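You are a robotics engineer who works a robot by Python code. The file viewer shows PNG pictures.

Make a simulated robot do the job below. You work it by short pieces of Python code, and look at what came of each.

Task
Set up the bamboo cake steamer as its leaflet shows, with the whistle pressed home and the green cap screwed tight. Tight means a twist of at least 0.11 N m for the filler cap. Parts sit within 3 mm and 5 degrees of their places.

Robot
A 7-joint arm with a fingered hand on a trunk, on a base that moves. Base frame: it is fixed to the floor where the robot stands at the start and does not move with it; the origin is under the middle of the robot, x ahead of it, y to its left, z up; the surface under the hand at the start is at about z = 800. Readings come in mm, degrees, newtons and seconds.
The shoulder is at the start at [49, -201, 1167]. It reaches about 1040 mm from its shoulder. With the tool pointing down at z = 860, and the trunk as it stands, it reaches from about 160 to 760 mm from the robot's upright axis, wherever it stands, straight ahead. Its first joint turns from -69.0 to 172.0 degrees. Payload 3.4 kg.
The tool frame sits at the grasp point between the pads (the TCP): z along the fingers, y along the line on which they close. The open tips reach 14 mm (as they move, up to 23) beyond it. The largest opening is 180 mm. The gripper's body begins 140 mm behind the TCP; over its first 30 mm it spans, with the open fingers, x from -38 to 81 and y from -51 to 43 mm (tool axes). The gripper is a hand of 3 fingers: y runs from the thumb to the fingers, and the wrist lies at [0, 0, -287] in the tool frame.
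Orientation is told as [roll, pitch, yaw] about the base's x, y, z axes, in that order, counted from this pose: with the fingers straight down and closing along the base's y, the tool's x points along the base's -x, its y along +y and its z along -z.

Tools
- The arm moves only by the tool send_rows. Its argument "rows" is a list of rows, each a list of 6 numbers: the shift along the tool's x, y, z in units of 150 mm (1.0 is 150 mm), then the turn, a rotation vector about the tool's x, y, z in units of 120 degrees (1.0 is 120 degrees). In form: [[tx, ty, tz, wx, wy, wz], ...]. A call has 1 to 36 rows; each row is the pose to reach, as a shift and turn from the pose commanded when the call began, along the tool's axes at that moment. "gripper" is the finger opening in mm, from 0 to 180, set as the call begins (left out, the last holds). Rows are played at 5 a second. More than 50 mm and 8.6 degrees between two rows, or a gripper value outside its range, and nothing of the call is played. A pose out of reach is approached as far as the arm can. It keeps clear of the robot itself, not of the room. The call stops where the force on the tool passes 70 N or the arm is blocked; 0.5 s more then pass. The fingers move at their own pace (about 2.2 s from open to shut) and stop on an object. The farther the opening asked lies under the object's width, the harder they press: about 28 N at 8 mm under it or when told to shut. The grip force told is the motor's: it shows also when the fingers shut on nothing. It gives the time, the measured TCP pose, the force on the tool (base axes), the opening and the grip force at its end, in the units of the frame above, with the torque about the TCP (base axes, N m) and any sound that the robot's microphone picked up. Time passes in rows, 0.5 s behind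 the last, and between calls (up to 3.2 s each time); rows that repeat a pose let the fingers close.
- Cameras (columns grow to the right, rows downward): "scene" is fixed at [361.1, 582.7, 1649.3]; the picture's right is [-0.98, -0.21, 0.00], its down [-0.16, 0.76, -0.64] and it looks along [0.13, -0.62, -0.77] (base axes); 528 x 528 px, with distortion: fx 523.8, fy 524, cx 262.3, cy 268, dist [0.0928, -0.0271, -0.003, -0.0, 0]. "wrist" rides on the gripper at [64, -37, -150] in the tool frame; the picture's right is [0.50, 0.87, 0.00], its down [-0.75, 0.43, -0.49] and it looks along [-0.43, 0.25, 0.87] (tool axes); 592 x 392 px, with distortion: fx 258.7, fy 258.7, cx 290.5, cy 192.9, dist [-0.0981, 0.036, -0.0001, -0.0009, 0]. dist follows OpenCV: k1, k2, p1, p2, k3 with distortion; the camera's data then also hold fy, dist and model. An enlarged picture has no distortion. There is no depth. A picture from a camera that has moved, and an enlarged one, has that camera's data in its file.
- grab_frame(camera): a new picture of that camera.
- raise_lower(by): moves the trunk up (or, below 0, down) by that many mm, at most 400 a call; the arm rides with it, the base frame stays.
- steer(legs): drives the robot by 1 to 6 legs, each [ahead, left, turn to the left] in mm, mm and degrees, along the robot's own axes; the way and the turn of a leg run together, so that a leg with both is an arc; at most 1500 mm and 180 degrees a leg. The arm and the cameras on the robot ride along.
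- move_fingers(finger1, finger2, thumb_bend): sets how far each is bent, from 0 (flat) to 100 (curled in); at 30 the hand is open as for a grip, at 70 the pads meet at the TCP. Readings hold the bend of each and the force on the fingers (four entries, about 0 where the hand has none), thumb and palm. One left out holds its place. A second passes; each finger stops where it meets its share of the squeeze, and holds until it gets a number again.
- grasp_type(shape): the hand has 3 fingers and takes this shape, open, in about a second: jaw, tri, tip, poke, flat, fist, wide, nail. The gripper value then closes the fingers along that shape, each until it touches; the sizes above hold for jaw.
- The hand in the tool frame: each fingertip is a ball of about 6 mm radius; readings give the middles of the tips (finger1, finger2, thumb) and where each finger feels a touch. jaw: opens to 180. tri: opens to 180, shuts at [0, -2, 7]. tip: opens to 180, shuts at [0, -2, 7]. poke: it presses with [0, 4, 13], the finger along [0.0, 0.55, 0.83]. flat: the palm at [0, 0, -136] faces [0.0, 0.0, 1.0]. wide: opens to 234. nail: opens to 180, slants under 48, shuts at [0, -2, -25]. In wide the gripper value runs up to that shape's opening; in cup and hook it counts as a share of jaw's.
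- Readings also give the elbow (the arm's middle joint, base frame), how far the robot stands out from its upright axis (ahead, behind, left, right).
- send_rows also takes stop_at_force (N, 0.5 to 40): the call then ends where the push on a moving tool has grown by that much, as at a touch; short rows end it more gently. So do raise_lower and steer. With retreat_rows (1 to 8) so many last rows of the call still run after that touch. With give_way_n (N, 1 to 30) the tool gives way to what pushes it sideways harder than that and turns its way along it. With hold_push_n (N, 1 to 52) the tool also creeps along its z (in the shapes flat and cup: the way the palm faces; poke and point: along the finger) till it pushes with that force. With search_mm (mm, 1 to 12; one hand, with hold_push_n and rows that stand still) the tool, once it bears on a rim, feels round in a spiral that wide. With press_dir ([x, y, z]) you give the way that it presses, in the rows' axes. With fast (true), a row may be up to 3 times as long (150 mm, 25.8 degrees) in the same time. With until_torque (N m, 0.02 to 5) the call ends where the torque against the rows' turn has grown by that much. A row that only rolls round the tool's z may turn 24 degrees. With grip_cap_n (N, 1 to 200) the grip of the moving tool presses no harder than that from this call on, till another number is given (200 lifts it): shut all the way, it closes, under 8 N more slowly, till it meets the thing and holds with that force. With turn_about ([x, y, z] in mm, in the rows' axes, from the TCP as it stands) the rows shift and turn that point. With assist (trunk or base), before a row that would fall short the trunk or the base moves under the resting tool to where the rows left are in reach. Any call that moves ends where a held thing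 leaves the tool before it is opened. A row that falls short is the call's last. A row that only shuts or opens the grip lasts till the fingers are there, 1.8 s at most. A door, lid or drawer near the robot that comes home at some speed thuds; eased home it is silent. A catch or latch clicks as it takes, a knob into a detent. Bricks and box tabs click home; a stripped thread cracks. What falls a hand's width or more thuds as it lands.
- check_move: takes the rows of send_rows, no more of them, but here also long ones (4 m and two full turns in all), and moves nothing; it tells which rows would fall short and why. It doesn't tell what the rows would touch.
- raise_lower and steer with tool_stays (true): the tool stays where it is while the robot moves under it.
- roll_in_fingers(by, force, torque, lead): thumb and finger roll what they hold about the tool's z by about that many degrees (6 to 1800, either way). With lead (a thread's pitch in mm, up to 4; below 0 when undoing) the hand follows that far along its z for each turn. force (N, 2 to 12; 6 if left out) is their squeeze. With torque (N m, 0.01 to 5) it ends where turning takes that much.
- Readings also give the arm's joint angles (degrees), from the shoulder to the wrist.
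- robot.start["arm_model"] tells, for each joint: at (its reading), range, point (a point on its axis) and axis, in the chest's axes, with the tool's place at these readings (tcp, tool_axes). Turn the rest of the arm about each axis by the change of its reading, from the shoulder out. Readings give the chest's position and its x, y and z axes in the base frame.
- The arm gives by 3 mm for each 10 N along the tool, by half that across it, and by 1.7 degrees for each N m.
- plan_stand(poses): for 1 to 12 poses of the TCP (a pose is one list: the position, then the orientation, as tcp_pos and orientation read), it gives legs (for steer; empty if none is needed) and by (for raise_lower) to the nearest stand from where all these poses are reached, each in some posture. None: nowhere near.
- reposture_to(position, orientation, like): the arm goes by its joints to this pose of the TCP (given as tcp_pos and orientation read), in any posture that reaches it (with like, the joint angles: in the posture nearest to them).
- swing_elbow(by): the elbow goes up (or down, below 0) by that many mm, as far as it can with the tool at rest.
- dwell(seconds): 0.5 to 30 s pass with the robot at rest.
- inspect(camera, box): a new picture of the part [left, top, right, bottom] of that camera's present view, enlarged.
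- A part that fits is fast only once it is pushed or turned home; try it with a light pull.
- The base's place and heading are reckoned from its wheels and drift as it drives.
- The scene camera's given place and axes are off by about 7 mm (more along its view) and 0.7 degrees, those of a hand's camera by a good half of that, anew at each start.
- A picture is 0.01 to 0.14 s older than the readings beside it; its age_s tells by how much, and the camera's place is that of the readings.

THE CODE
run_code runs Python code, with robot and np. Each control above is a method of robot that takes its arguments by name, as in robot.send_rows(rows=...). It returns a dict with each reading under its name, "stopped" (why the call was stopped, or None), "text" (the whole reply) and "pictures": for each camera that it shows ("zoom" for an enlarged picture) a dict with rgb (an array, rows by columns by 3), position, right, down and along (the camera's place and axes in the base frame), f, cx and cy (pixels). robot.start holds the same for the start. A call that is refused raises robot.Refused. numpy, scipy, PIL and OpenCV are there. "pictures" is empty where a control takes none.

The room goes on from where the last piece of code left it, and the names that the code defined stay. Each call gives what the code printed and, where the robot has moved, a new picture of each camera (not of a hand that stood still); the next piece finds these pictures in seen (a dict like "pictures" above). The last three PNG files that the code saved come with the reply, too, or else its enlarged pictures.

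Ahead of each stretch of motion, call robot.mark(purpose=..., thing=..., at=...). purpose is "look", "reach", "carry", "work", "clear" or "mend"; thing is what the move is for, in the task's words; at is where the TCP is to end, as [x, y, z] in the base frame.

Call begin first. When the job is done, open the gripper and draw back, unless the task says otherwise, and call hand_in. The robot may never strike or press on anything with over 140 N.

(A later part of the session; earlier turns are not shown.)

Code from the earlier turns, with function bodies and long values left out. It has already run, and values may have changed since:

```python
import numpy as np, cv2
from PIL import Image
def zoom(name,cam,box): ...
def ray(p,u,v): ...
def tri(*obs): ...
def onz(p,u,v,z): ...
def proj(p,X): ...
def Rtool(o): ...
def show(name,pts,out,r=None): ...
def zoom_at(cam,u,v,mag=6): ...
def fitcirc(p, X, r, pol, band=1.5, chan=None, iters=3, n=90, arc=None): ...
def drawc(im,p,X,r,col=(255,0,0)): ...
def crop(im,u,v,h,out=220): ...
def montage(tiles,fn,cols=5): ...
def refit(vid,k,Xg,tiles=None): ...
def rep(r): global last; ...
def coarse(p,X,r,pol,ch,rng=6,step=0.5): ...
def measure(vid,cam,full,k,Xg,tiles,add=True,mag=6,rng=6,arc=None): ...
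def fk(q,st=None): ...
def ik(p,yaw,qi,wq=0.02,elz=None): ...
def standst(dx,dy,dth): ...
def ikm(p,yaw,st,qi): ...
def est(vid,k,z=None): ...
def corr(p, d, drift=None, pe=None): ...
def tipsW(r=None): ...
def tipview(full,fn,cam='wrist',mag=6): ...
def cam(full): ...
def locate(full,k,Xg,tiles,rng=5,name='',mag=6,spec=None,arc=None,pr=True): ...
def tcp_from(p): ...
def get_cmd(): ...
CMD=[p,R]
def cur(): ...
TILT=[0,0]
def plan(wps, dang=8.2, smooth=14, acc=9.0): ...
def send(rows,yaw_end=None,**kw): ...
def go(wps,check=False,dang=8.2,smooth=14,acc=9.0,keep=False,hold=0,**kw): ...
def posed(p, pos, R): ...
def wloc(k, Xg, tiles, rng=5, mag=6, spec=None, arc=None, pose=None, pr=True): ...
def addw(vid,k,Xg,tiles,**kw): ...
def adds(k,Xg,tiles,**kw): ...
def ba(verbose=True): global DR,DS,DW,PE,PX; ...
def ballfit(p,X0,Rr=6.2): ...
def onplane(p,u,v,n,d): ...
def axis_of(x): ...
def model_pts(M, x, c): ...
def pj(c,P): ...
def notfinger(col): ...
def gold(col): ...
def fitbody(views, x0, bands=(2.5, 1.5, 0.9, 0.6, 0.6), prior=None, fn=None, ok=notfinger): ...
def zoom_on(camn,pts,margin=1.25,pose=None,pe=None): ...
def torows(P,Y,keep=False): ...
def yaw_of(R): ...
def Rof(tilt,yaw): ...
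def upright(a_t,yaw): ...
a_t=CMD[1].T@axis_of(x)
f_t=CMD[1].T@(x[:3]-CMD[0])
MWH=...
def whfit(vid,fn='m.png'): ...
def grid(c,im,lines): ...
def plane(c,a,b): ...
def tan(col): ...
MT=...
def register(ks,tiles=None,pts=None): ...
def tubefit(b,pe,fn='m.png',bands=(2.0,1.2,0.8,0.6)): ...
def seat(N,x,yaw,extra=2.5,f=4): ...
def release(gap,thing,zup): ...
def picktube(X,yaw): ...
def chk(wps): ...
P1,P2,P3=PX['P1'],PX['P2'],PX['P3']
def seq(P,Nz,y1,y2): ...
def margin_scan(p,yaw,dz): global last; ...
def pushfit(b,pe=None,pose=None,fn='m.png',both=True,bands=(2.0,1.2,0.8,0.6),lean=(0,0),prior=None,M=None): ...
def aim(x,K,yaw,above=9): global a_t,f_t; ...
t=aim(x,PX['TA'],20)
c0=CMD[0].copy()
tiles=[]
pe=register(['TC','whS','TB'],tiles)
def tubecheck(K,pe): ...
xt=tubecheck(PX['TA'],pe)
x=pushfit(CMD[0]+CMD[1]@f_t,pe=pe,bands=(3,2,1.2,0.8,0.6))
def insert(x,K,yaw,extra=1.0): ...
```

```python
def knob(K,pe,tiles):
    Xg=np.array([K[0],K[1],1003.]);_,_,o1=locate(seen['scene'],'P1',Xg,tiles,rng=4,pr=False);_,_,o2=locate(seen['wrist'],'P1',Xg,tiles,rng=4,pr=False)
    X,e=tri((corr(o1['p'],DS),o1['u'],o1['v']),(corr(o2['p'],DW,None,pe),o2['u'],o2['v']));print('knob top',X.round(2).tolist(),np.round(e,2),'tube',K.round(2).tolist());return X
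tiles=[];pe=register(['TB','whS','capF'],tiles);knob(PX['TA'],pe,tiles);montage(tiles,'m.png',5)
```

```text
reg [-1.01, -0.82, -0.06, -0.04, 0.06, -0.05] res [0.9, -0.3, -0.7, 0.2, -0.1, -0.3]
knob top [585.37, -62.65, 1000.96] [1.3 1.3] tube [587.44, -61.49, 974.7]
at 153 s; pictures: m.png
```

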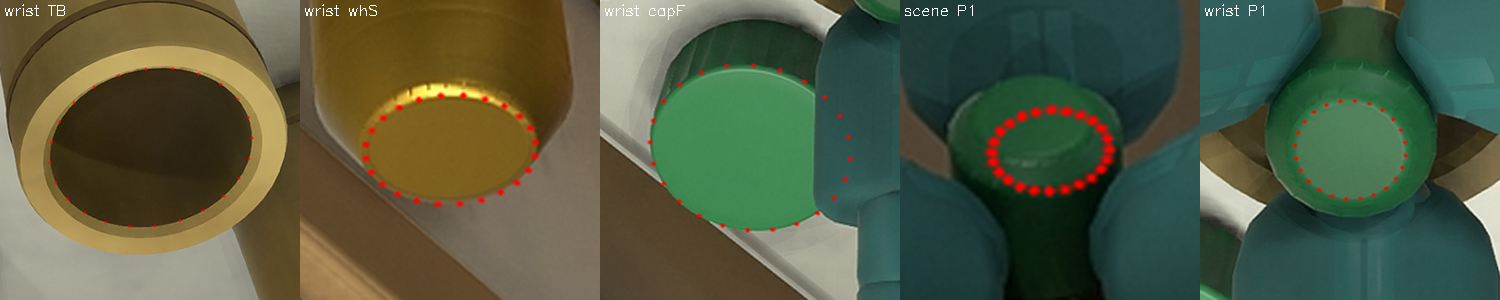

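```python
r=release(36,'pusher',1035);c0=CMD[0].copy();TILT[:]=[0,0]
robot.mark(purpose='reach',thing='pusher',at=[P2[0],P2[1],915])
r=go([(c0[0],c0[1],1025,20,8),(c0[0]-12,c0[1]-7,1044,20,15),(P2[0]+22,P2[1]+12,1020,20,26),(P2[0],P2[1],972,20,22),(P2[0],P2[1],938,20,13),(P2[0],P2[1],915,20,7)],smooth=7)
if isinstance(r,dict):
    tiles=[];X,rr,o=wloc('P2',PX['P2'],tiles,rng=4)
    locate(seen['scene'],'P1',np.array([*PX['TA'][:2],1003.]),tiles,rng=3);locate(seen['scene'],'TA',PX['TA'],tiles,rng=3);montage(tiles,'m.png',3)
```

```text
stopped None; clock 153.6; tcp_pos [584.8, -61.8, 999.9]; orientation [0.2, -1.5, 20.1]; contact_force [-0.4, 0.2, -0.1]; moment [-0.02, -0.05, -0.04]; finger_gap 29.4; gripper_force 0.0; finger forces [0.0, 0.0, 0.0, 0.0, 0.0, 0.0]; fingertips [[16.4, 10.6, 6.2], [-18.4, 10.9, 7.3], [-0.7, -21.2, 7.2]]; joint angles [-45.4, 76.0, 51.5, 97.8, -99.0, 94.5, 83.8]; elbow [239.3, -179.2, 1258.9]; robot x, y, heading [80.3, 380.4, 17.1]; 
  >> ["joints allow a turn about the tool's z of: [90.0, -250.0]"]
cmd [584.6, -61.7, 1000.3] [0.02, -1.7, 19.98] rows 2
stopped None; clock 158.6; tcp_pos [474.6, -126.1, 915.5]; orientation [-0.1, -0.3, 20.2]; contact_force [-0.7, -0.3, 0.0]; moment [0.02, -0.02, 0.01]; finger_gap 36.6; gripper_force 0.1; finger forces [0.0, 0.1, 0.0, 0.1, 0.0, 0.0]; fingertips [[20.3, 11.7, 6.7], [-21.5, 11.7, 6.6], [0.7, -23.9, 7.2]]; joint angles [-50.8, 54.2, 58.6, 104.8, -110.8, 96.4, 70.8]; elbow [118.7, -161.8, 1177.5]; robot x, y, heading [80.3, 380.4, 17.1]; 
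  >> ["joints allow a turn about the tool's z of: [110.0, -240.0]"]
cmd [474.0, -126.0, 915.0] [0.0, 0.0, 20.0] rows 18
wloc P2 [474.09, -125.1, 888.44] r 4.39 sg 0.06 minus cmd [0.09, 0.87, -26.56]
scene P1 [586.98, -60.49, 1003.0] r 4.47 sg 0.16
scene TA [587.39, -61.5, 974.7] r 15.25 sg 0.12
at 159 s; pictures: scene, wrist, m.png
```

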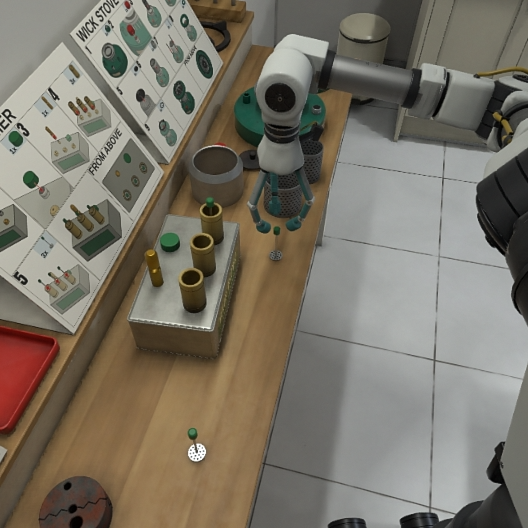

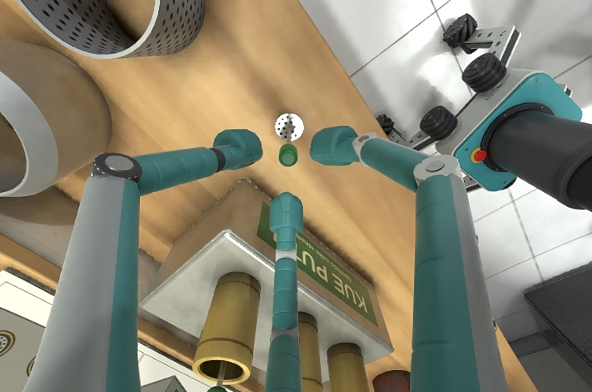

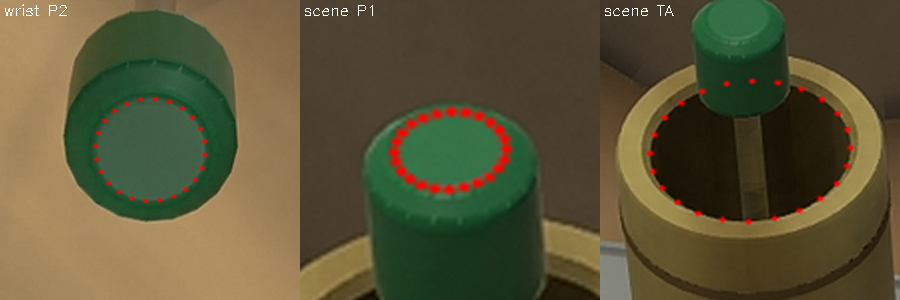

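```python
def pickpush(X,yaw):
    robot.mark(purpose='reach',thing='pusher',at=[X[0],X[1],887.5])
    r=go([(X[0],X[1],906,yaw,5),(X[0],X[1],887.5,yaw,5)],smooth=2)
    assert isinstance(r,dict) and r['stopped'] is None
    tiles=[];X2,rr,o=wloc('P2',X,tiles,rng=3)
    assert np.linalg.norm((X2-CMD[0])[:2])<2
    r=send([[0]*6]*3,gripper=4,grip_cap_n=6)
    return pushfit(np.array([CMD[0][0],CMD[0][1],800.2]),pose=CMD,both=False,prior=lambda x:(x[2]-800.2)/0.3,bands=(3,2,1.2,0.8,0.6))
x=pickpush(X-[0,0.4,0],20)
```

```text
stopped None; clock 160.3; tcp_pos [475.6, -125.1, 887.1]; orientation [0.0, 0.2, 20.2]; contact_force [0.0, 0.3, 0.4]; moment [-0.01, -0.03, -0.01]; finger_gap 36.6; gripper_force 0.0; finger forces [0.1, 0.0, 0.1, 0.1, 0.1, 0.1]; fingertips [[20.3, 11.7, 6.7], [-21.5, 11.7, 6.6], [0.7, -23.9, 7.2]]; joint angles [-50.0, 53.9, 54.6, 103.4, -112.2, 93.4, 70.6]; elbow [118.1, -157.7, 1169.4]; robot x, y, heading [80.3, 380.4, 17.1]; 
  >> ["joints allow a turn about the tool's z of: [110.0, -240.0]"]
cmd [474.1, -125.5, 887.5] [0.0, 0.0, 20.0] rows 6
wloc P2 [474.28, -125.85, 888.44] r 4.39 sg 0.03 minus cmd [0.19, -0.35, 0.94]
stopped None; clock 162.1; tcp_pos [475.4, -125.0, 887.2]; orientation [0.0, 0.3, 20.2]; contact_force [-0.1, 0.0, 0.4]; moment [-0.05, 0.0, -0.01]; finger_gap 10.9; gripper_force 5.9; finger forces [5.3, 5.0, 0.1, 0.0, 5.0, 0.1]; fingertips [[10.7, 5.7, 7.1], [-11.4, 5.7, 7.5], [0.4, -8.7, 7.8]]; joint angles [-49.9, 54.0, 54.5, 103.3, -112.2, 93.5, 70.7]; elbow [117.6, -159.6, 1173.1]; robot x, y, heading [80.3, 380.4, 17.1]; 
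  >> ['mean force: [0.02, 0.06, 0.23]', 'touch: [[6.2, 3.8, 7.0], [-7.4, 5.0, 6.3], [-0.3, -5.1, 6.6]]', "joints allow a turn about the tool's z of: [110.0, -240.0]"]
cmd [474.1, -125.5, 887.5] [0.0, 0.0, 20.0] rows 3
pusher [477.09, -125.55, 800.09, -1.75, 1.6] [0.07, 0.07, 0.28, 0.05, 0.05]
at 162 s; pictures: scene, wrist, m.png
```

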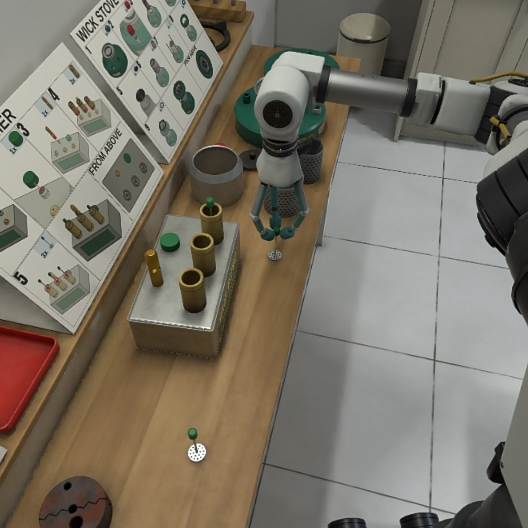

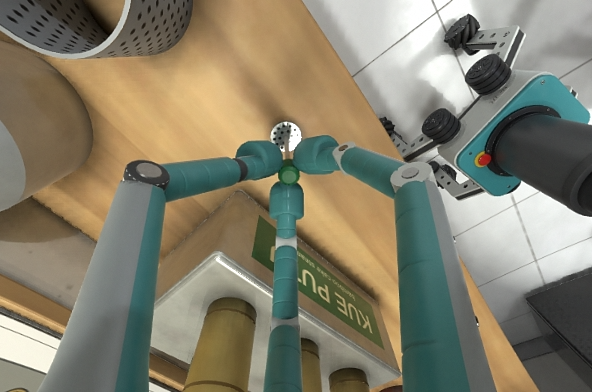

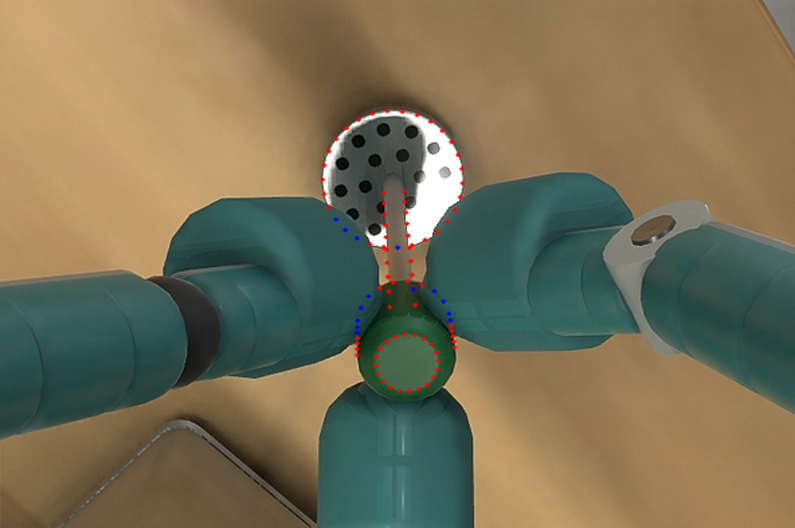

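```python
f_t=CMD[1].T@(x[:3]-CMD[0]);TILT[:]=[0,0];K=PX['TB'];t=np.array([K[0]-1,K[1]-1,1072.5]);c0=CMD[0].copy()
robot.mark(purpose='carry',thing='pusher',at=[float(v) for v in t])
r=go([(c0[0],c0[1],925,20,13),(c0[0]+4,c0[1]+18,1010,20,24),(515,-30,1085,20,26),(t[0]-22,t[1]-10,1096,20,22),(t[0],t[1],1092,20,12),(t[0],t[1],t[2],20,6)],smooth=7)
```

```text
stopped None; clock 167.2; tcp_pos [579.9, 16.2, 1071.9]; orientation [-0.1, 0.1, 20.1]; contact_force [0.8, -0.5, 0.0]; moment [-0.01, -0.05, -0.01]; finger_gap 11.2; gripper_force 5.8; finger forces [5.5, 5.3, 0.0, 0.0, 4.2, 0.1]; fingertips [[8.7, 5.8, 7.4], [-10.6, 6.4, 5.5], [0.4, -8.7, 7.8]]; joint angles [-44.7, 85.1, 55.2, 104.7, -91.3, 100.4, 97.8]; elbow [282.7, -170.4, 1299.2]; robot x, y, heading [80.3, 380.4, 17.1]; 
  >> ['touch: [[5.8, 4.6, 6.5], [-6.7, 5.3, 5.7], [-0.8, -4.1, 6.4]]', "joints allow a turn about the tool's z of: [70.0, -260.0]"]
cmd [580.3, 16.3, 1072.5] [0.0, 0.0, 20.0] rows 20
at 167 s; pictures: scene, wrist
```

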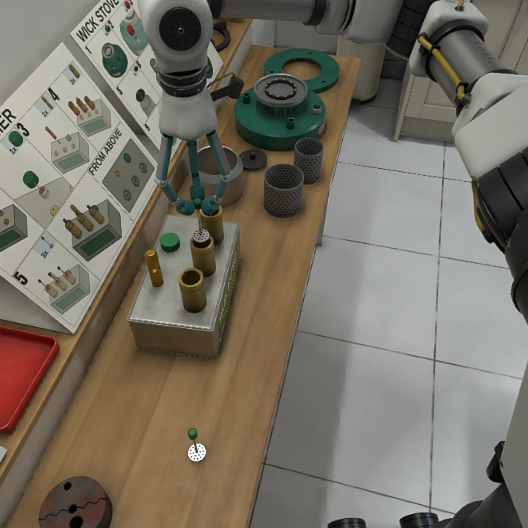

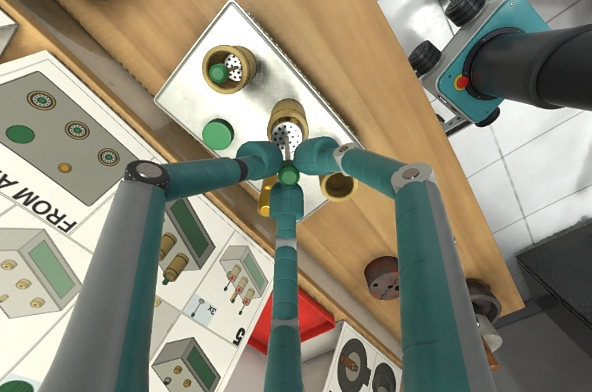

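```python
tiles=[];pe=register(['TA','capF'],tiles);montage(tiles,'m2.png',2)
xt=tubecheck(PX['TB'],pe)
x=pushfit(CMD[0]+CMD[1]@f_t,pe=pe,bands=(3,2,1.2,0.8,0.6),lean=(-1.5,1.5));print('offset',(PX['TB']-x[:3]).round(2))
```

```text
reg [0.03, 0.95, -0.21, 0.03, -0.01, -0.05] res [0.8, 0.4, -3.9, -0.8]
tube in wrist view [580.94, 17.85, 900.4, 0.0, 0.01] known [581.29, 17.27, 974.7]
pusher [581.58, 17.09, 987.19, -1.86, 0.9] [0.04, 0.05, 0.06, 0.05, 0.05]
offset [ -0.3   0.2 -12.5]
at 167 s; pictures: m2.png, m.png
```

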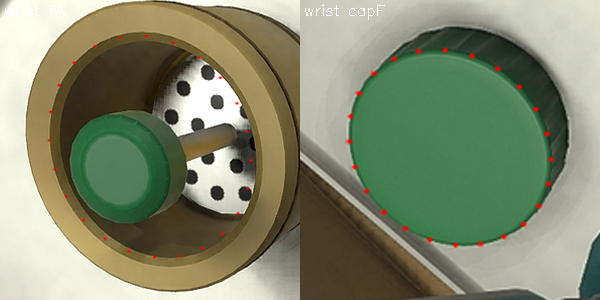

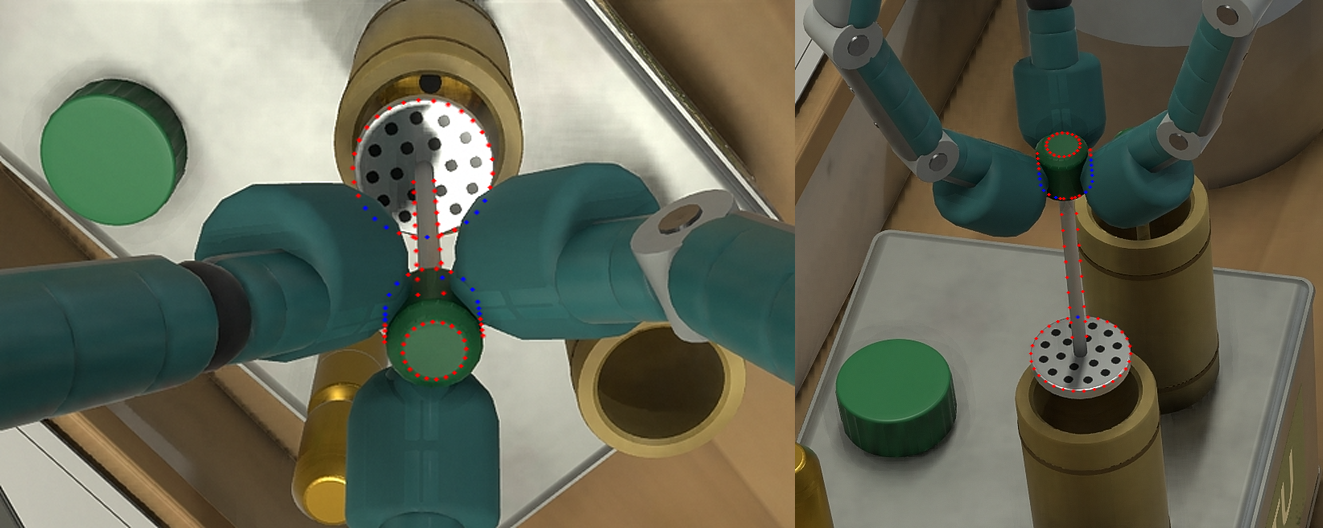

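```python
r=insert(x,(PX['TB']+[xt[0],xt[1],974.7])/2,20)
tiles=[];p=zoom_at('scene',203,236,6);Image.fromarray(p['rgb']).save('m.png')
X_,_,_=wloc('P1',np.array([*PX['TB'][:2],1002.6]),tiles,rng=4)
```

```text
tilt [0.9 1.9] target [ 582.6   15.4 1066.3]
home z 1000.2850515057946 every row is in reach
stopped stopped in row 19: the force on the tool changed by as much as was asked; the commanded pose now lies on the row's line, as far along as the tool got; clock 171.9; tcp_pos [582.3, 16.6, 1001.0]; orientation [1.5, 1.4, 20.2]; contact_force [0.0, -0.1, 1.9]; moment [0.0, -0.03, 0.01]; finger_gap 11.6; gripper_force 5.6; finger forces [6.2, 5.1, 0.2, 0.0, 4.7, 0.0]; fingertips [[8.7, 5.8, 7.4], [-11.0, 6.4, 7.2], [0.4, -8.7, 7.8]]; joint angles [-48.0, 85.4, 47.1, 102.5, -92.0, 90.4, 96.1]; elbow [284.9, -170.0, 1295.2]; robot x, y, heading [80.3, 380.4, 17.1]; 
  >> ['touch: [[5.8, 4.9, 6.3], [-7.0, 4.6, 6.6], [-0.3, -5.7, 6.7]]', "joints allow a turn about the tool's z of: [70.0, -260.0]", "stopped in row 19: the force on the tool changed by as much as was asked; the commanded pose now lies on the row's line, as far along as the tool got"]
cmd [582.6, 15.3, 1001.3] [1.48, 1.44, 20.03] rows 19
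wloc P1 [583.37, 18.19, 1002.6] r 4.43 sg 0.06 minus cmd [0.75, 2.86, 1.28]
at 172 s; pictures: scene, wrist, m.png
```

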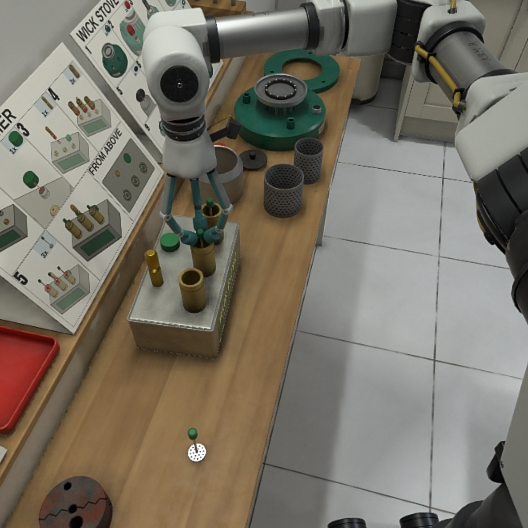

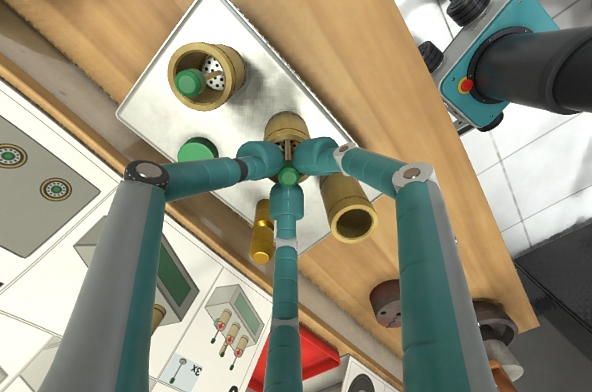

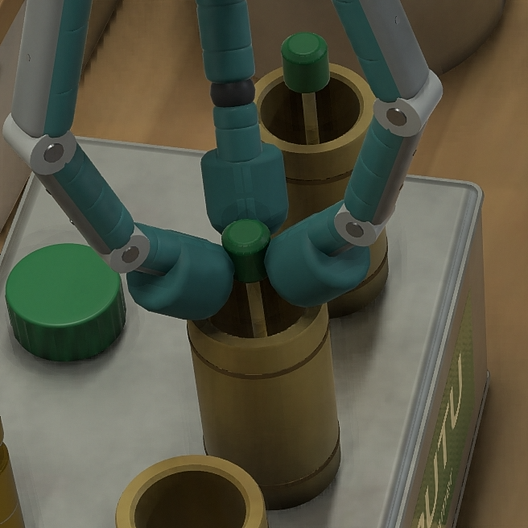

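```python
r=release(36,'pusher',1035);c0=CMD[0].copy();TILT[:]=[0,0]
robot.mark(purpose='reach',thing='pusher',at=[P3[0],P3[1],915])
r=go([(c0[0],c0[1],1025,20,8),(c0[0]-4,c0[1]+14,1044,20,15),(550,150,1038,24,32),(P3[0]+5,P3[1]-22,995,29,32),(P3[0],P3[1],968,30,20),(P3[0],P3[1],938,30,12),(P3[0],P3[1],915,30,7)],smooth=7)
if isinstance(r,dict):
    tiles=[];X,rr,o=wloc('P3',PX['P3'],tiles,rng=4);montage(tiles,'m.png',1)
```

```text
stopped None; clock 172.9; tcp_pos [583.5, 14.9, 1002.7]; orientation [1.5, 1.4, 20.2]; contact_force [0.3, 0.3, 0.2]; moment [-0.03, -0.01, -0.01]; finger_gap 28.6; gripper_force 0.0; finger forces [0.1, 0.1, 0.0, 0.0, 0.0, 0.1]; fingertips [[16.4, 10.2, 7.2], [-19.4, 10.2, 7.2], [-0.2, -18.8, 7.9]]; joint angles [-47.8, 85.4, 47.3, 102.5, -92.0, 90.6, 96.1]; elbow [284.9, -170.0, 1295.2]; robot x, y, heading [80.3, 380.4, 17.1]; 
  >> ["joints allow a turn about the tool's z of: [70.0, -260.0]"]
cmd [582.6, 15.3, 1002.8] [1.48, 1.44, 20.03] rows 2
stopped None; clock 177.9; tcp_pos [514.3, 313.0, 915.6]; orientation [0.1, 0.1, 30.2]; contact_force [0.6, -0.6, -0.1]; moment [-0.01, 0.02, 0.03]; finger_gap 36.5; gripper_force 0.0; finger forces [0.0, 0.1, 0.0, 0.0, 0.1, 0.0]; fingertips [[21.2, 12.1, 7.3], [-21.3, 12.2, 7.2], [0.1, -24.9, 7.2]]; joint angles [-62.4, 137.4, 35.5, 116.8, -86.1, 50.5, 140.1]; elbow [495.3, 41.4, 1432.4]; robot x, y, heading [80.3, 380.4, 17.1]; 
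  >> ["joints allow a turn about the tool's z of: [30.0, -310.0]"]
cmd [513.8, 314.2, 915.0] [0.0, 0.0, 30.0] rows 22
wloc P3 [514.63, 314.44, 888.42] r 4.46 sg 0.08 minus cmd [0.8, 0.22, -26.58]
at 178 s; pictures: scene, wrist, m.png
```

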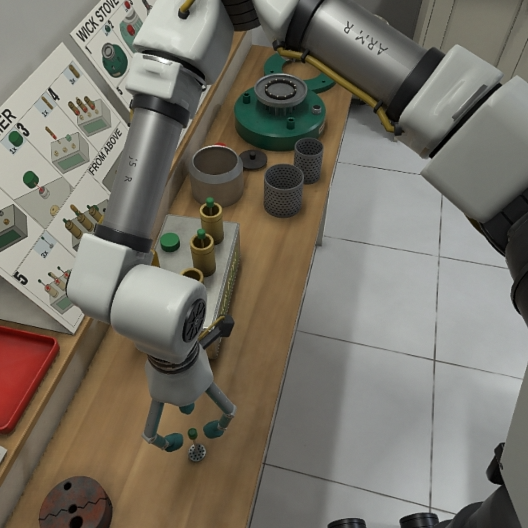

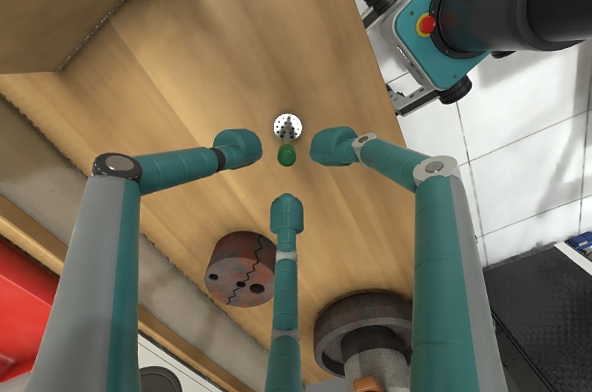

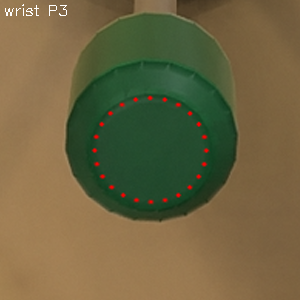

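```python
x=pickpush(X,30)
```

```text
stopped None; clock 179.8; tcp_pos [513.9, 314.0, 887.4]; orientation [0.1, 0.1, 30.2]; contact_force [-0.4, 0.1, 0.0]; moment [0.0, 0.01, -0.02]; finger_gap 36.5; gripper_force 0.1; finger forces [0.1, 0.1, 0.1, 0.0, 0.1, 0.0]; fingertips [[21.2, 12.1, 7.3], [-21.3, 12.2, 7.2], [0.1, -24.9, 7.2]]; joint angles [-65.9, 139.2, 34.8, 115.0, -88.6, 47.7, 141.9]; elbow [508.2, 55.1, 1414.2]; robot x, y, heading [80.3, 380.4, 17.1]; 
  >> ["joints allow a turn about the tool's z of: [30.0, -310.0]"]
cmd [514.6, 314.4, 887.5] [0.0, 0.0, 30.0] rows 6
wloc P2 [516.21, 314.94, 888.42] r 4.80 sg 0.12 minus cmd [1.58, 0.5, 0.92]
stopped None; clock 181.5; tcp_pos [514.0, 314.1, 887.3]; orientation [0.1, 0.1, 30.2]; contact_force [0.6, -0.2, 0.0]; moment [0.01, -0.02, -0.02]; finger_gap 11.6; gripper_force 5.3; finger forces [4.6, 5.1, 0.0, 0.0, 4.7, 0.0]; fingertips [[9.4, 4.9, 6.2], [-13.5, 6.3, 6.4], [0.0, -8.3, 5.7]]; joint angles [-65.9, 139.2, 34.8, 115.0, -88.6, 47.7, 141.9]; elbow [508.2, 55.1, 1414.2]; robot x, y, heading [80.3, 380.4, 17.1]; 
  >> ['mean force: [0.0, 0.05, 0.02]', 'touch: [[5.0, 4.8, 6.9], [-9.1, 5.3, 5.2], [-1.6, -4.2, 7.2]]', "joints allow a turn about the tool's z of: [30.0, -310.0]"]
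cmd [514.6, 314.4, 887.5] [0.0, 0.0, 30.0] rows 3
pusher [515.87, 314.24, 800.12, -0.74, 1.81] [0.06, 0.07, 0.28, 0.06, 0.07]
at 182 s; pictures: scene, wrist, m.png
```

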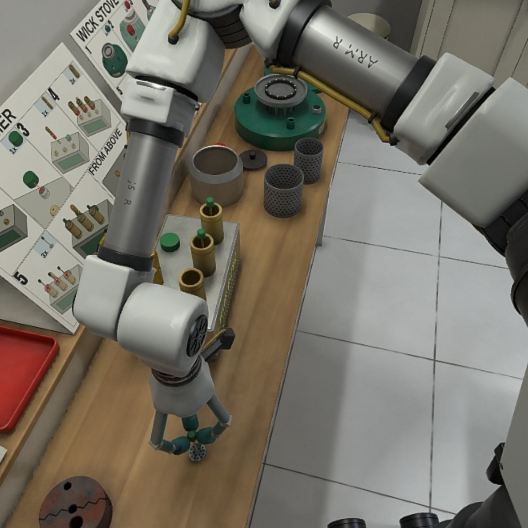

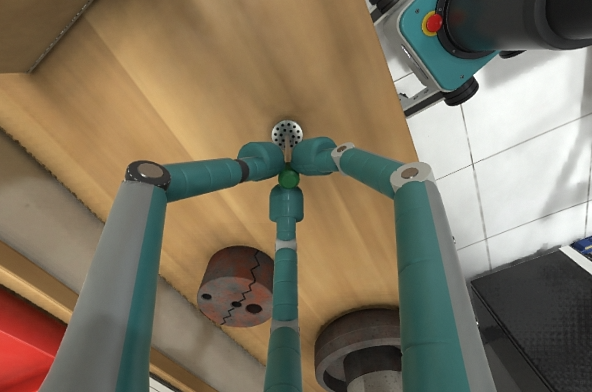

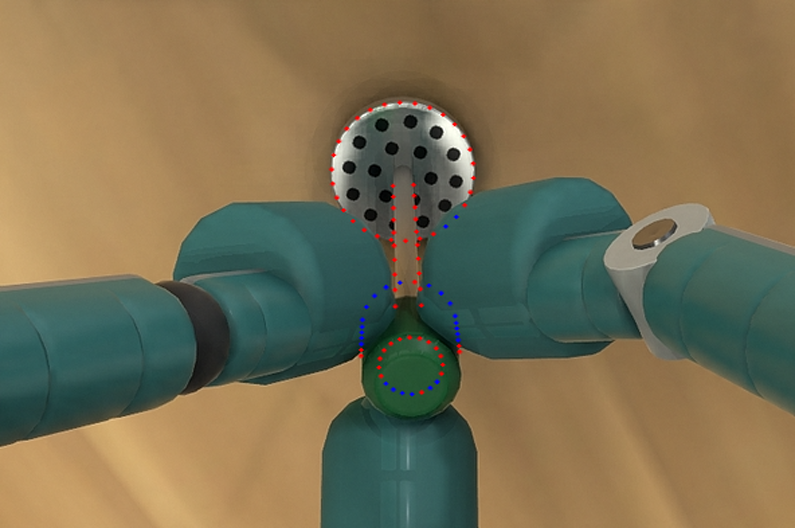

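```python
f_t=CMD[1].T@(x[:3]-CMD[0]);TILT[:]=[0,0];K=PX['TC'];t=np.array([K[0]-1,K[1]-0.5,1072.5]);c0=CMD[0].copy()
robot.mark(purpose='carry',thing='pusher',at=[float(v) for v in t])
r=go([(c0[0],c0[1],920,30,13),(c0[0]+8,c0[1]-35,1010,28,25),(548,190,1085,24,27),(t[0]-7,t[1]+24,1096,20,22),(t[0],t[1],1092,20,12),(t[0],t[1],t[2],20,6)],smooth=7)
```

```text
stopped None; clock 186.1; tcp_pos [574.7, 96.7, 1073.4]; orientation [-0.1, 0.1, 20.1]; contact_force [-0.4, -0.1, 0.2]; moment [0.01, 0.02, 0.01]; finger_gap 10.4; gripper_force 6.2; finger forces [4.7, 6.0, 0.0, 0.0, 3.8, 0.0]; fingertips [[8.7, 6.2, 7.2], [-13.1, 7.4, 5.9], [0.2, -8.5, 7.0]]; joint angles [-22.0, 97.7, 24.3, 110.4, -83.2, 89.4, 110.4]; elbow [323.8, -153.9, 1363.9]; robot x, y, heading [80.3, 380.4, 17.1]; 
  >> ['touch: [[4.2, 4.7, 7.3], [-9.1, 6.3, 6.0], [-0.8, -2.9, 7.3]]', "joints allow a turn about the tool's z of: [60.0, -280.0]"]
cmd [574.8, 97.1, 1072.5] [0.0, 0.0, 20.0] rows 21
at 186 s; pictures: scene, wrist
```

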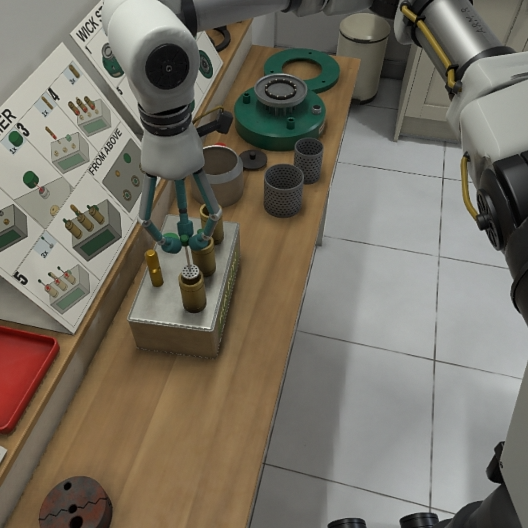

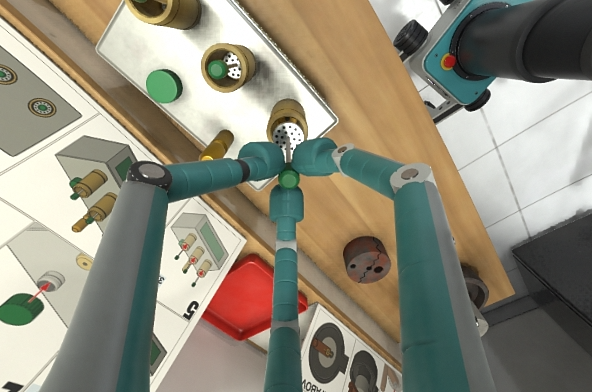

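```python
tiles=[];pe=register(['capF'],tiles)
xb=tubecheck(PX['TB'],pe);xt=tubecheck(PX['TC'],pe)
pe[:2]+=((PX['TB']-xb[:3])[:2]+(PX['TC']-xt[:3])[:2])/2
xt=tubecheck(PX['TC'],pe)
x=pushfit(CMD[0]+CMD[1]@f_t,pe=pe,bands=(3,2,1.2,0.8,0.6),lean=(-0.5,2));print('offset',(PX['TC']-x[:3]).round(2))
```

```text
reg [-0.46, -0.21, -0.12, -0.03, 0.08, -0.03] res [0.1, -0.3]
tube in wrist view [580.77, 17.15, 900.4, 0.45, 0.0] known [581.29, 17.27, 974.7]
tube in wrist view [575.82, 97.43, 900.4, 0.0, 0.02] known [575.8, 97.63, 974.7]
tube in wrist view [576.06, 97.62, 900.4, 0.01, 0.01] known [575.8, 97.63, 974.7]
pusher [575.03, 98.01, 988.57, 0.04, 1.8] [0.03, 0.05, 0.06, 0.04, 0.04]
offset [  0.8  -0.4 -13.9]
at 186 s; pictures: m.png
```

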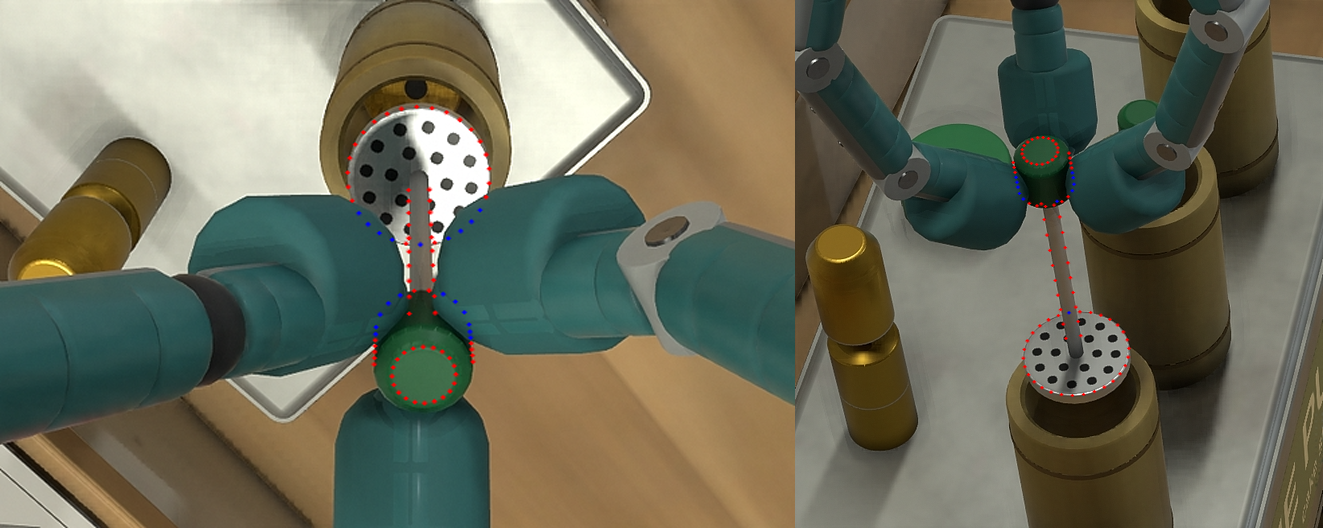

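```python
r=insert(x,(PX['TC']+[xt[0],xt[1],974.7])/2,20)
tiles=[];p=zoom_at('scene',192,270,6);Image.fromarray(p['rgb']).save('m.png')
X_,_,_=wloc('P1',np.array([*PX['TC'][:2],1002.6]),tiles,rng=5)
```

```text
tilt [ 1.8 -0. ] target [ 575.6   94.1 1064.9]
home z 998.8606146103766 every row is in reach
stopped stopped in row 19: the force on the tool changed by as much as was asked; the commanded pose now lies on the row's line, as far along as the tool got; clock 190.8; tcp_pos [575.5, 94.8, 999.8]; orientation [1.6, -0.4, 20.2]; contact_force [0.2, -0.1, 1.2]; moment [0.01, -0.03, 0.01]; finger_gap 11.0; gripper_force 6.2; finger forces [4.9, 5.9, 0.0, 0.0, 3.4, 0.0]; fingertips [[7.8, 5.8, 7.0], [-13.1, 7.4, 5.9], [0.2, -8.5, 7.0]]; joint angles [-26.7, 95.6, 19.0, 109.7, -87.0, 79.6, 108.5]; elbow [320.9, -154.1, 1347.6]; robot x, y, heading [80.3, 380.4, 17.1]; 
  >> ['touch: [[3.1, 5.0, 6.8], [-9.4, 5.3, 6.8], [-0.7, -4.1, 6.6]]', "joints allow a turn about the tool's z of: [60.0, -280.0]", "stopped in row 19: the force on the tool changed by as much as was asked; the commanded pose now lies on the row's line, as far along as the tool got"]
cmd [575.8, 94.1, 999.0] [1.68, -0.64, 19.99] rows 19
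wloc P1 [577.17, 97.48, 1002.6] r 4.42 sg 0.06 minus cmd [1.4, 3.41, 3.55]
at 191 s; pictures: scene, wrist, m.png
```

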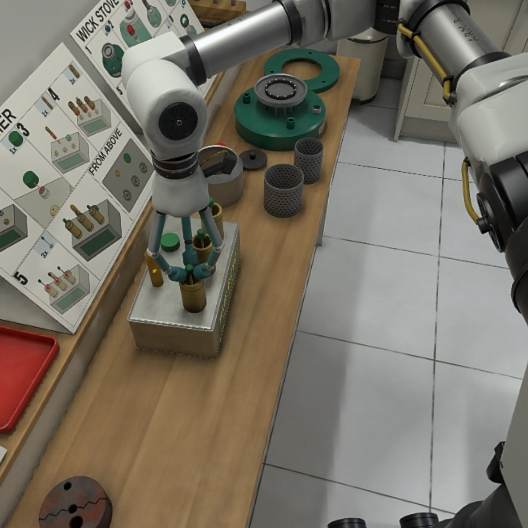

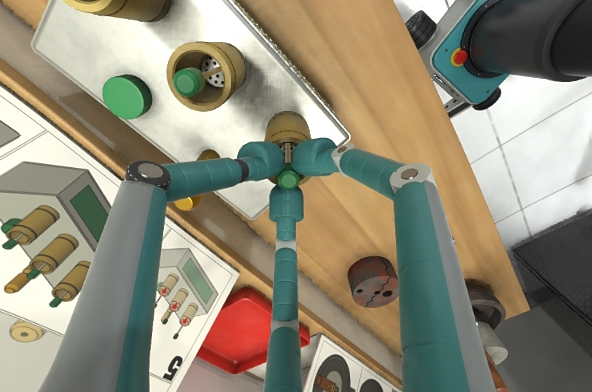

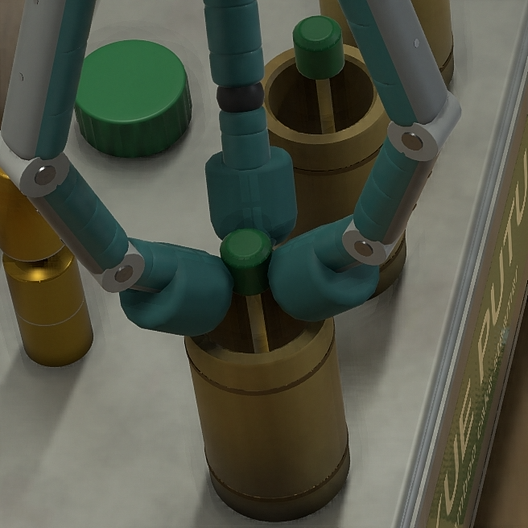

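```python
r=release(44,'pusher',1110);c0=CMD[0].copy();TILT[:]=[0,0]
robot.mark(purpose='clear',thing='bamboo cake steamer',at=[490,-20,1110])
r=go([(c0[0]+0.5,c0[1]+1.5,1030,20,8),(c0[0]-8,c0[1]-8,1062,18,16),(490,-20,1110,0,26)],smooth=7,gripper=60,grip_cap_n=200)
```

```text
stopped None; clock 191.7; tcp_pos [575.6, 94.1, 1000.8]; orientation [1.6, -0.4, 20.2]; contact_force [0.4, 0.5, -0.1]; moment [0.0, -0.01, 0.03]; finger_gap 29.1; gripper_force 0.0; finger forces [0.0, 0.1, 0.0, 0.1, 0.0, 0.0]; fingertips [[16.4, 9.5, 7.7], [-19.8, 10.4, 6.4], [0.1, -19.1, 6.3]]; joint angles [-26.5, 95.5, 19.1, 109.9, -87.0, 79.8, 108.6]; elbow [320.9, -154.1, 1347.6]; robot x, y, heading [80.3, 380.4, 17.1]; 
  >> ["joints allow a turn about the tool's z of: [60.0, -280.0]"]
cmd [575.8, 94.1, 1000.5] [1.68, -0.64, 19.99] rows 2
stopped None; clock 195.0; tcp_pos [488.6, -20.1, 1111.3]; orientation [0.0, -0.2, 0.0]; contact_force [-0.1, 0.4, 0.8]; moment [-0.04, 0.01, -0.01]; finger_gap 60.6; gripper_force 0.2; finger forces [0.0, 0.0, 0.0, 0.1, 0.0, 0.0]; fingertips [[30.4, 17.5, 6.9], [-30.8, 18.4, 7.2], [0.3, -35.4, 6.4]]; joint angles [-49.3, 71.6, 74.1, 115.6, -91.7, 115.3, 115.5]; elbow [209.4, -179.9, 1249.3]; robot x, y, heading [80.3, 380.4, 17.1]; 
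  >> ["joints allow a turn about the tool's z of: [50.0, -280.0]"]
cmd [490.0, -20.0, 1110.0] [-0.0, 0.0, -0.0] rows 13
at 195 s; pictures: scene, wrist
```

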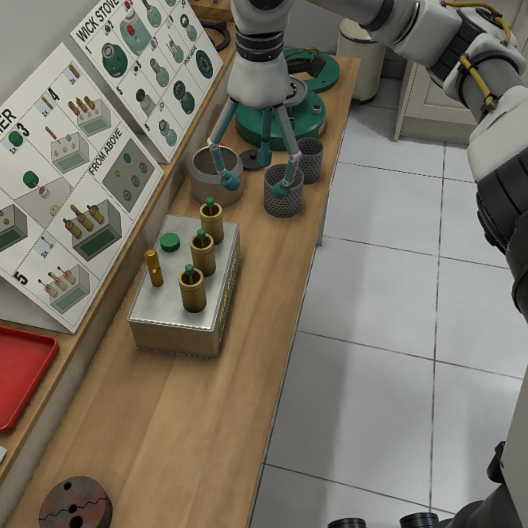

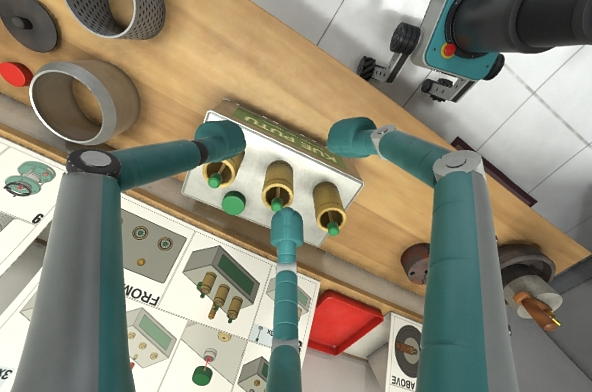

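```python
tiles=[];pe=register(['capF'],tiles)
for k,n_ in (('TA','A'),('TB','B'),('TC','C')):
    b=np.array([*PX[k][:2],900.4]);pts=[b+[dx,dy,dz] for dx in(-20,20) for dy in (-20,20) for dz in (0,105)]
    vs=zoom_on('scene',pts,1.05);vw=zoom_on('wrist',pts,1.05,pe=pe)
    xt,sd=fitbody([(vs,MT),(vw,MT)],[*b,0,0],ok=tan,bands=(1.2,0.8,0.6))
    print(k,'foot minus nozzle xy',(xt[:2]-PX[n_][:2]).round(2),'z',xt[2].round(2),'lean',xt[3:].round(2))
    Xk=knob(PX[k],pe,tiles);print('   knob minus nozzle xy',(Xk[:2]-PX[n_][:2]).round(2),'top above nozzle',(Xk[2]-PX[n_][2]).round(2))
b=np.array([*PX['stub'][:2],900.6]);vs=zoom_on('scene',[b-[10,0,10],b+[10,0,90]])
xw,sd=fitbody([(vs,MWH)],[*b,0,0],ok=gold,bands=(1.2,0.8,0.6),prior=lambda x:(x[:2]-b[:2])/0.1);print('whistle',xw.round(2))
locate(seen['scene'],'capF',PX['capF'],tiles,rng=3);print(PX['capF'])
montage(tiles,'m.png',4)
p=zoom_at('scene',188,268,3);Image.fromarray(p['rgb']).save('final.png')
a=robot.start['pictures']['scene']['rgb'].astype(float);b_=seen['scene']['rgb'].astype(float)
Image.fromarray(np.hstack([a,b_,np.clip(abs(a-b_)*3,0,255)]).astype(np.uint8)).save('diff.png')
```

```text
reg [-0.07, 0.0, -0.05, -0.0, 0.02, 0.0] res [0.0, -0.1]
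TA foot minus nozzle xy [-0.2  1. ] z 900.56 lean [ 0.1 -0.1]
knob top [587.04, -60.81, 1003.03] [0. 0.] tube [587.44, -61.49, 974.7]
   knob minus nozzle xy [-0.4  1.4] top above nozzle 88.01
TB foot minus nozzle xy [-0.6 -0.2] z 900.35 lean [-0.  -0.1]
knob top [580.27, 17.05, 1002.68] [0. 0.] tube [581.29, 17.27, 974.7]
   knob minus nozzle xy [-1.8 -0.6] top above nozzle 87.69
TC foot minus nozzle xy [-0.8 -0.2] z 900.3 lean [ 0.1 -0.1]
knob top [576.13, 97.04, 1002.65] [0. 0.] tube [575.8, 97.63, 974.7]
   knob minus nozzle xy [-0.5 -0.5] top above nozzle 87.64
whistle [654.9  68.1 900.6   0.2  -0.2]
scene capF [660.93, -22.22, 919.18] r 17.88 sg 0.15
[660.9 -22.2 919.2]
at 195 s; pictures: m.png, final.png, diff.png
```

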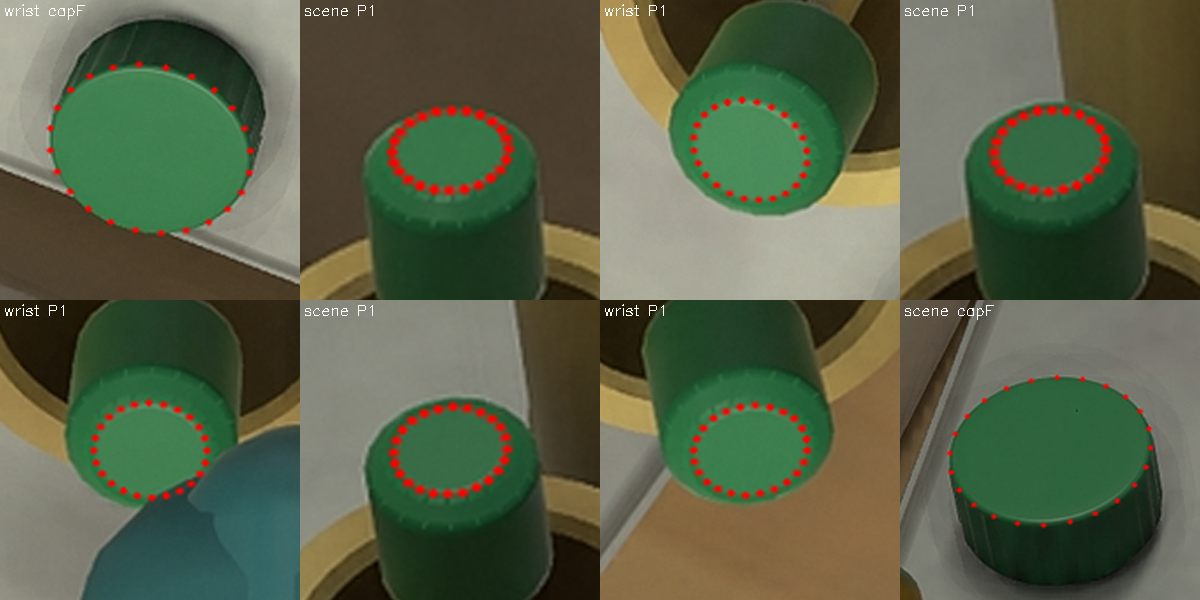

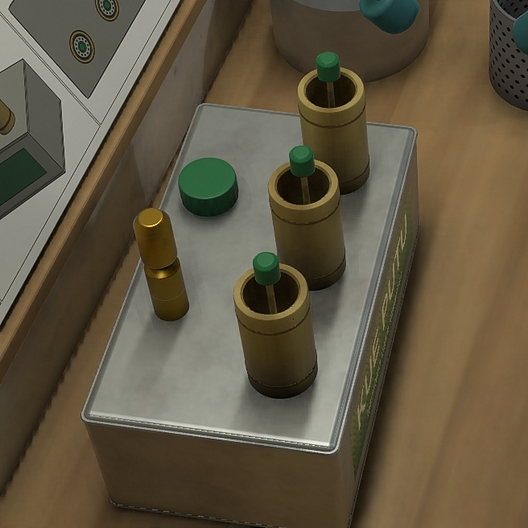

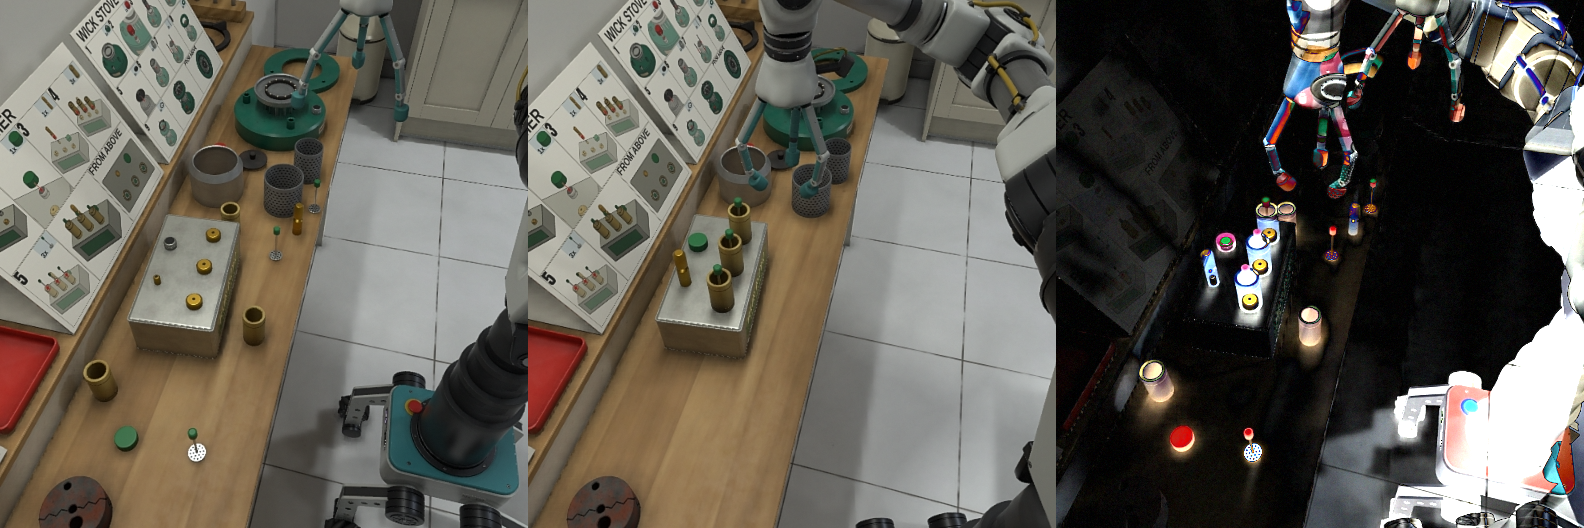

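Request:
hand_in()

```text
Handed in.
```

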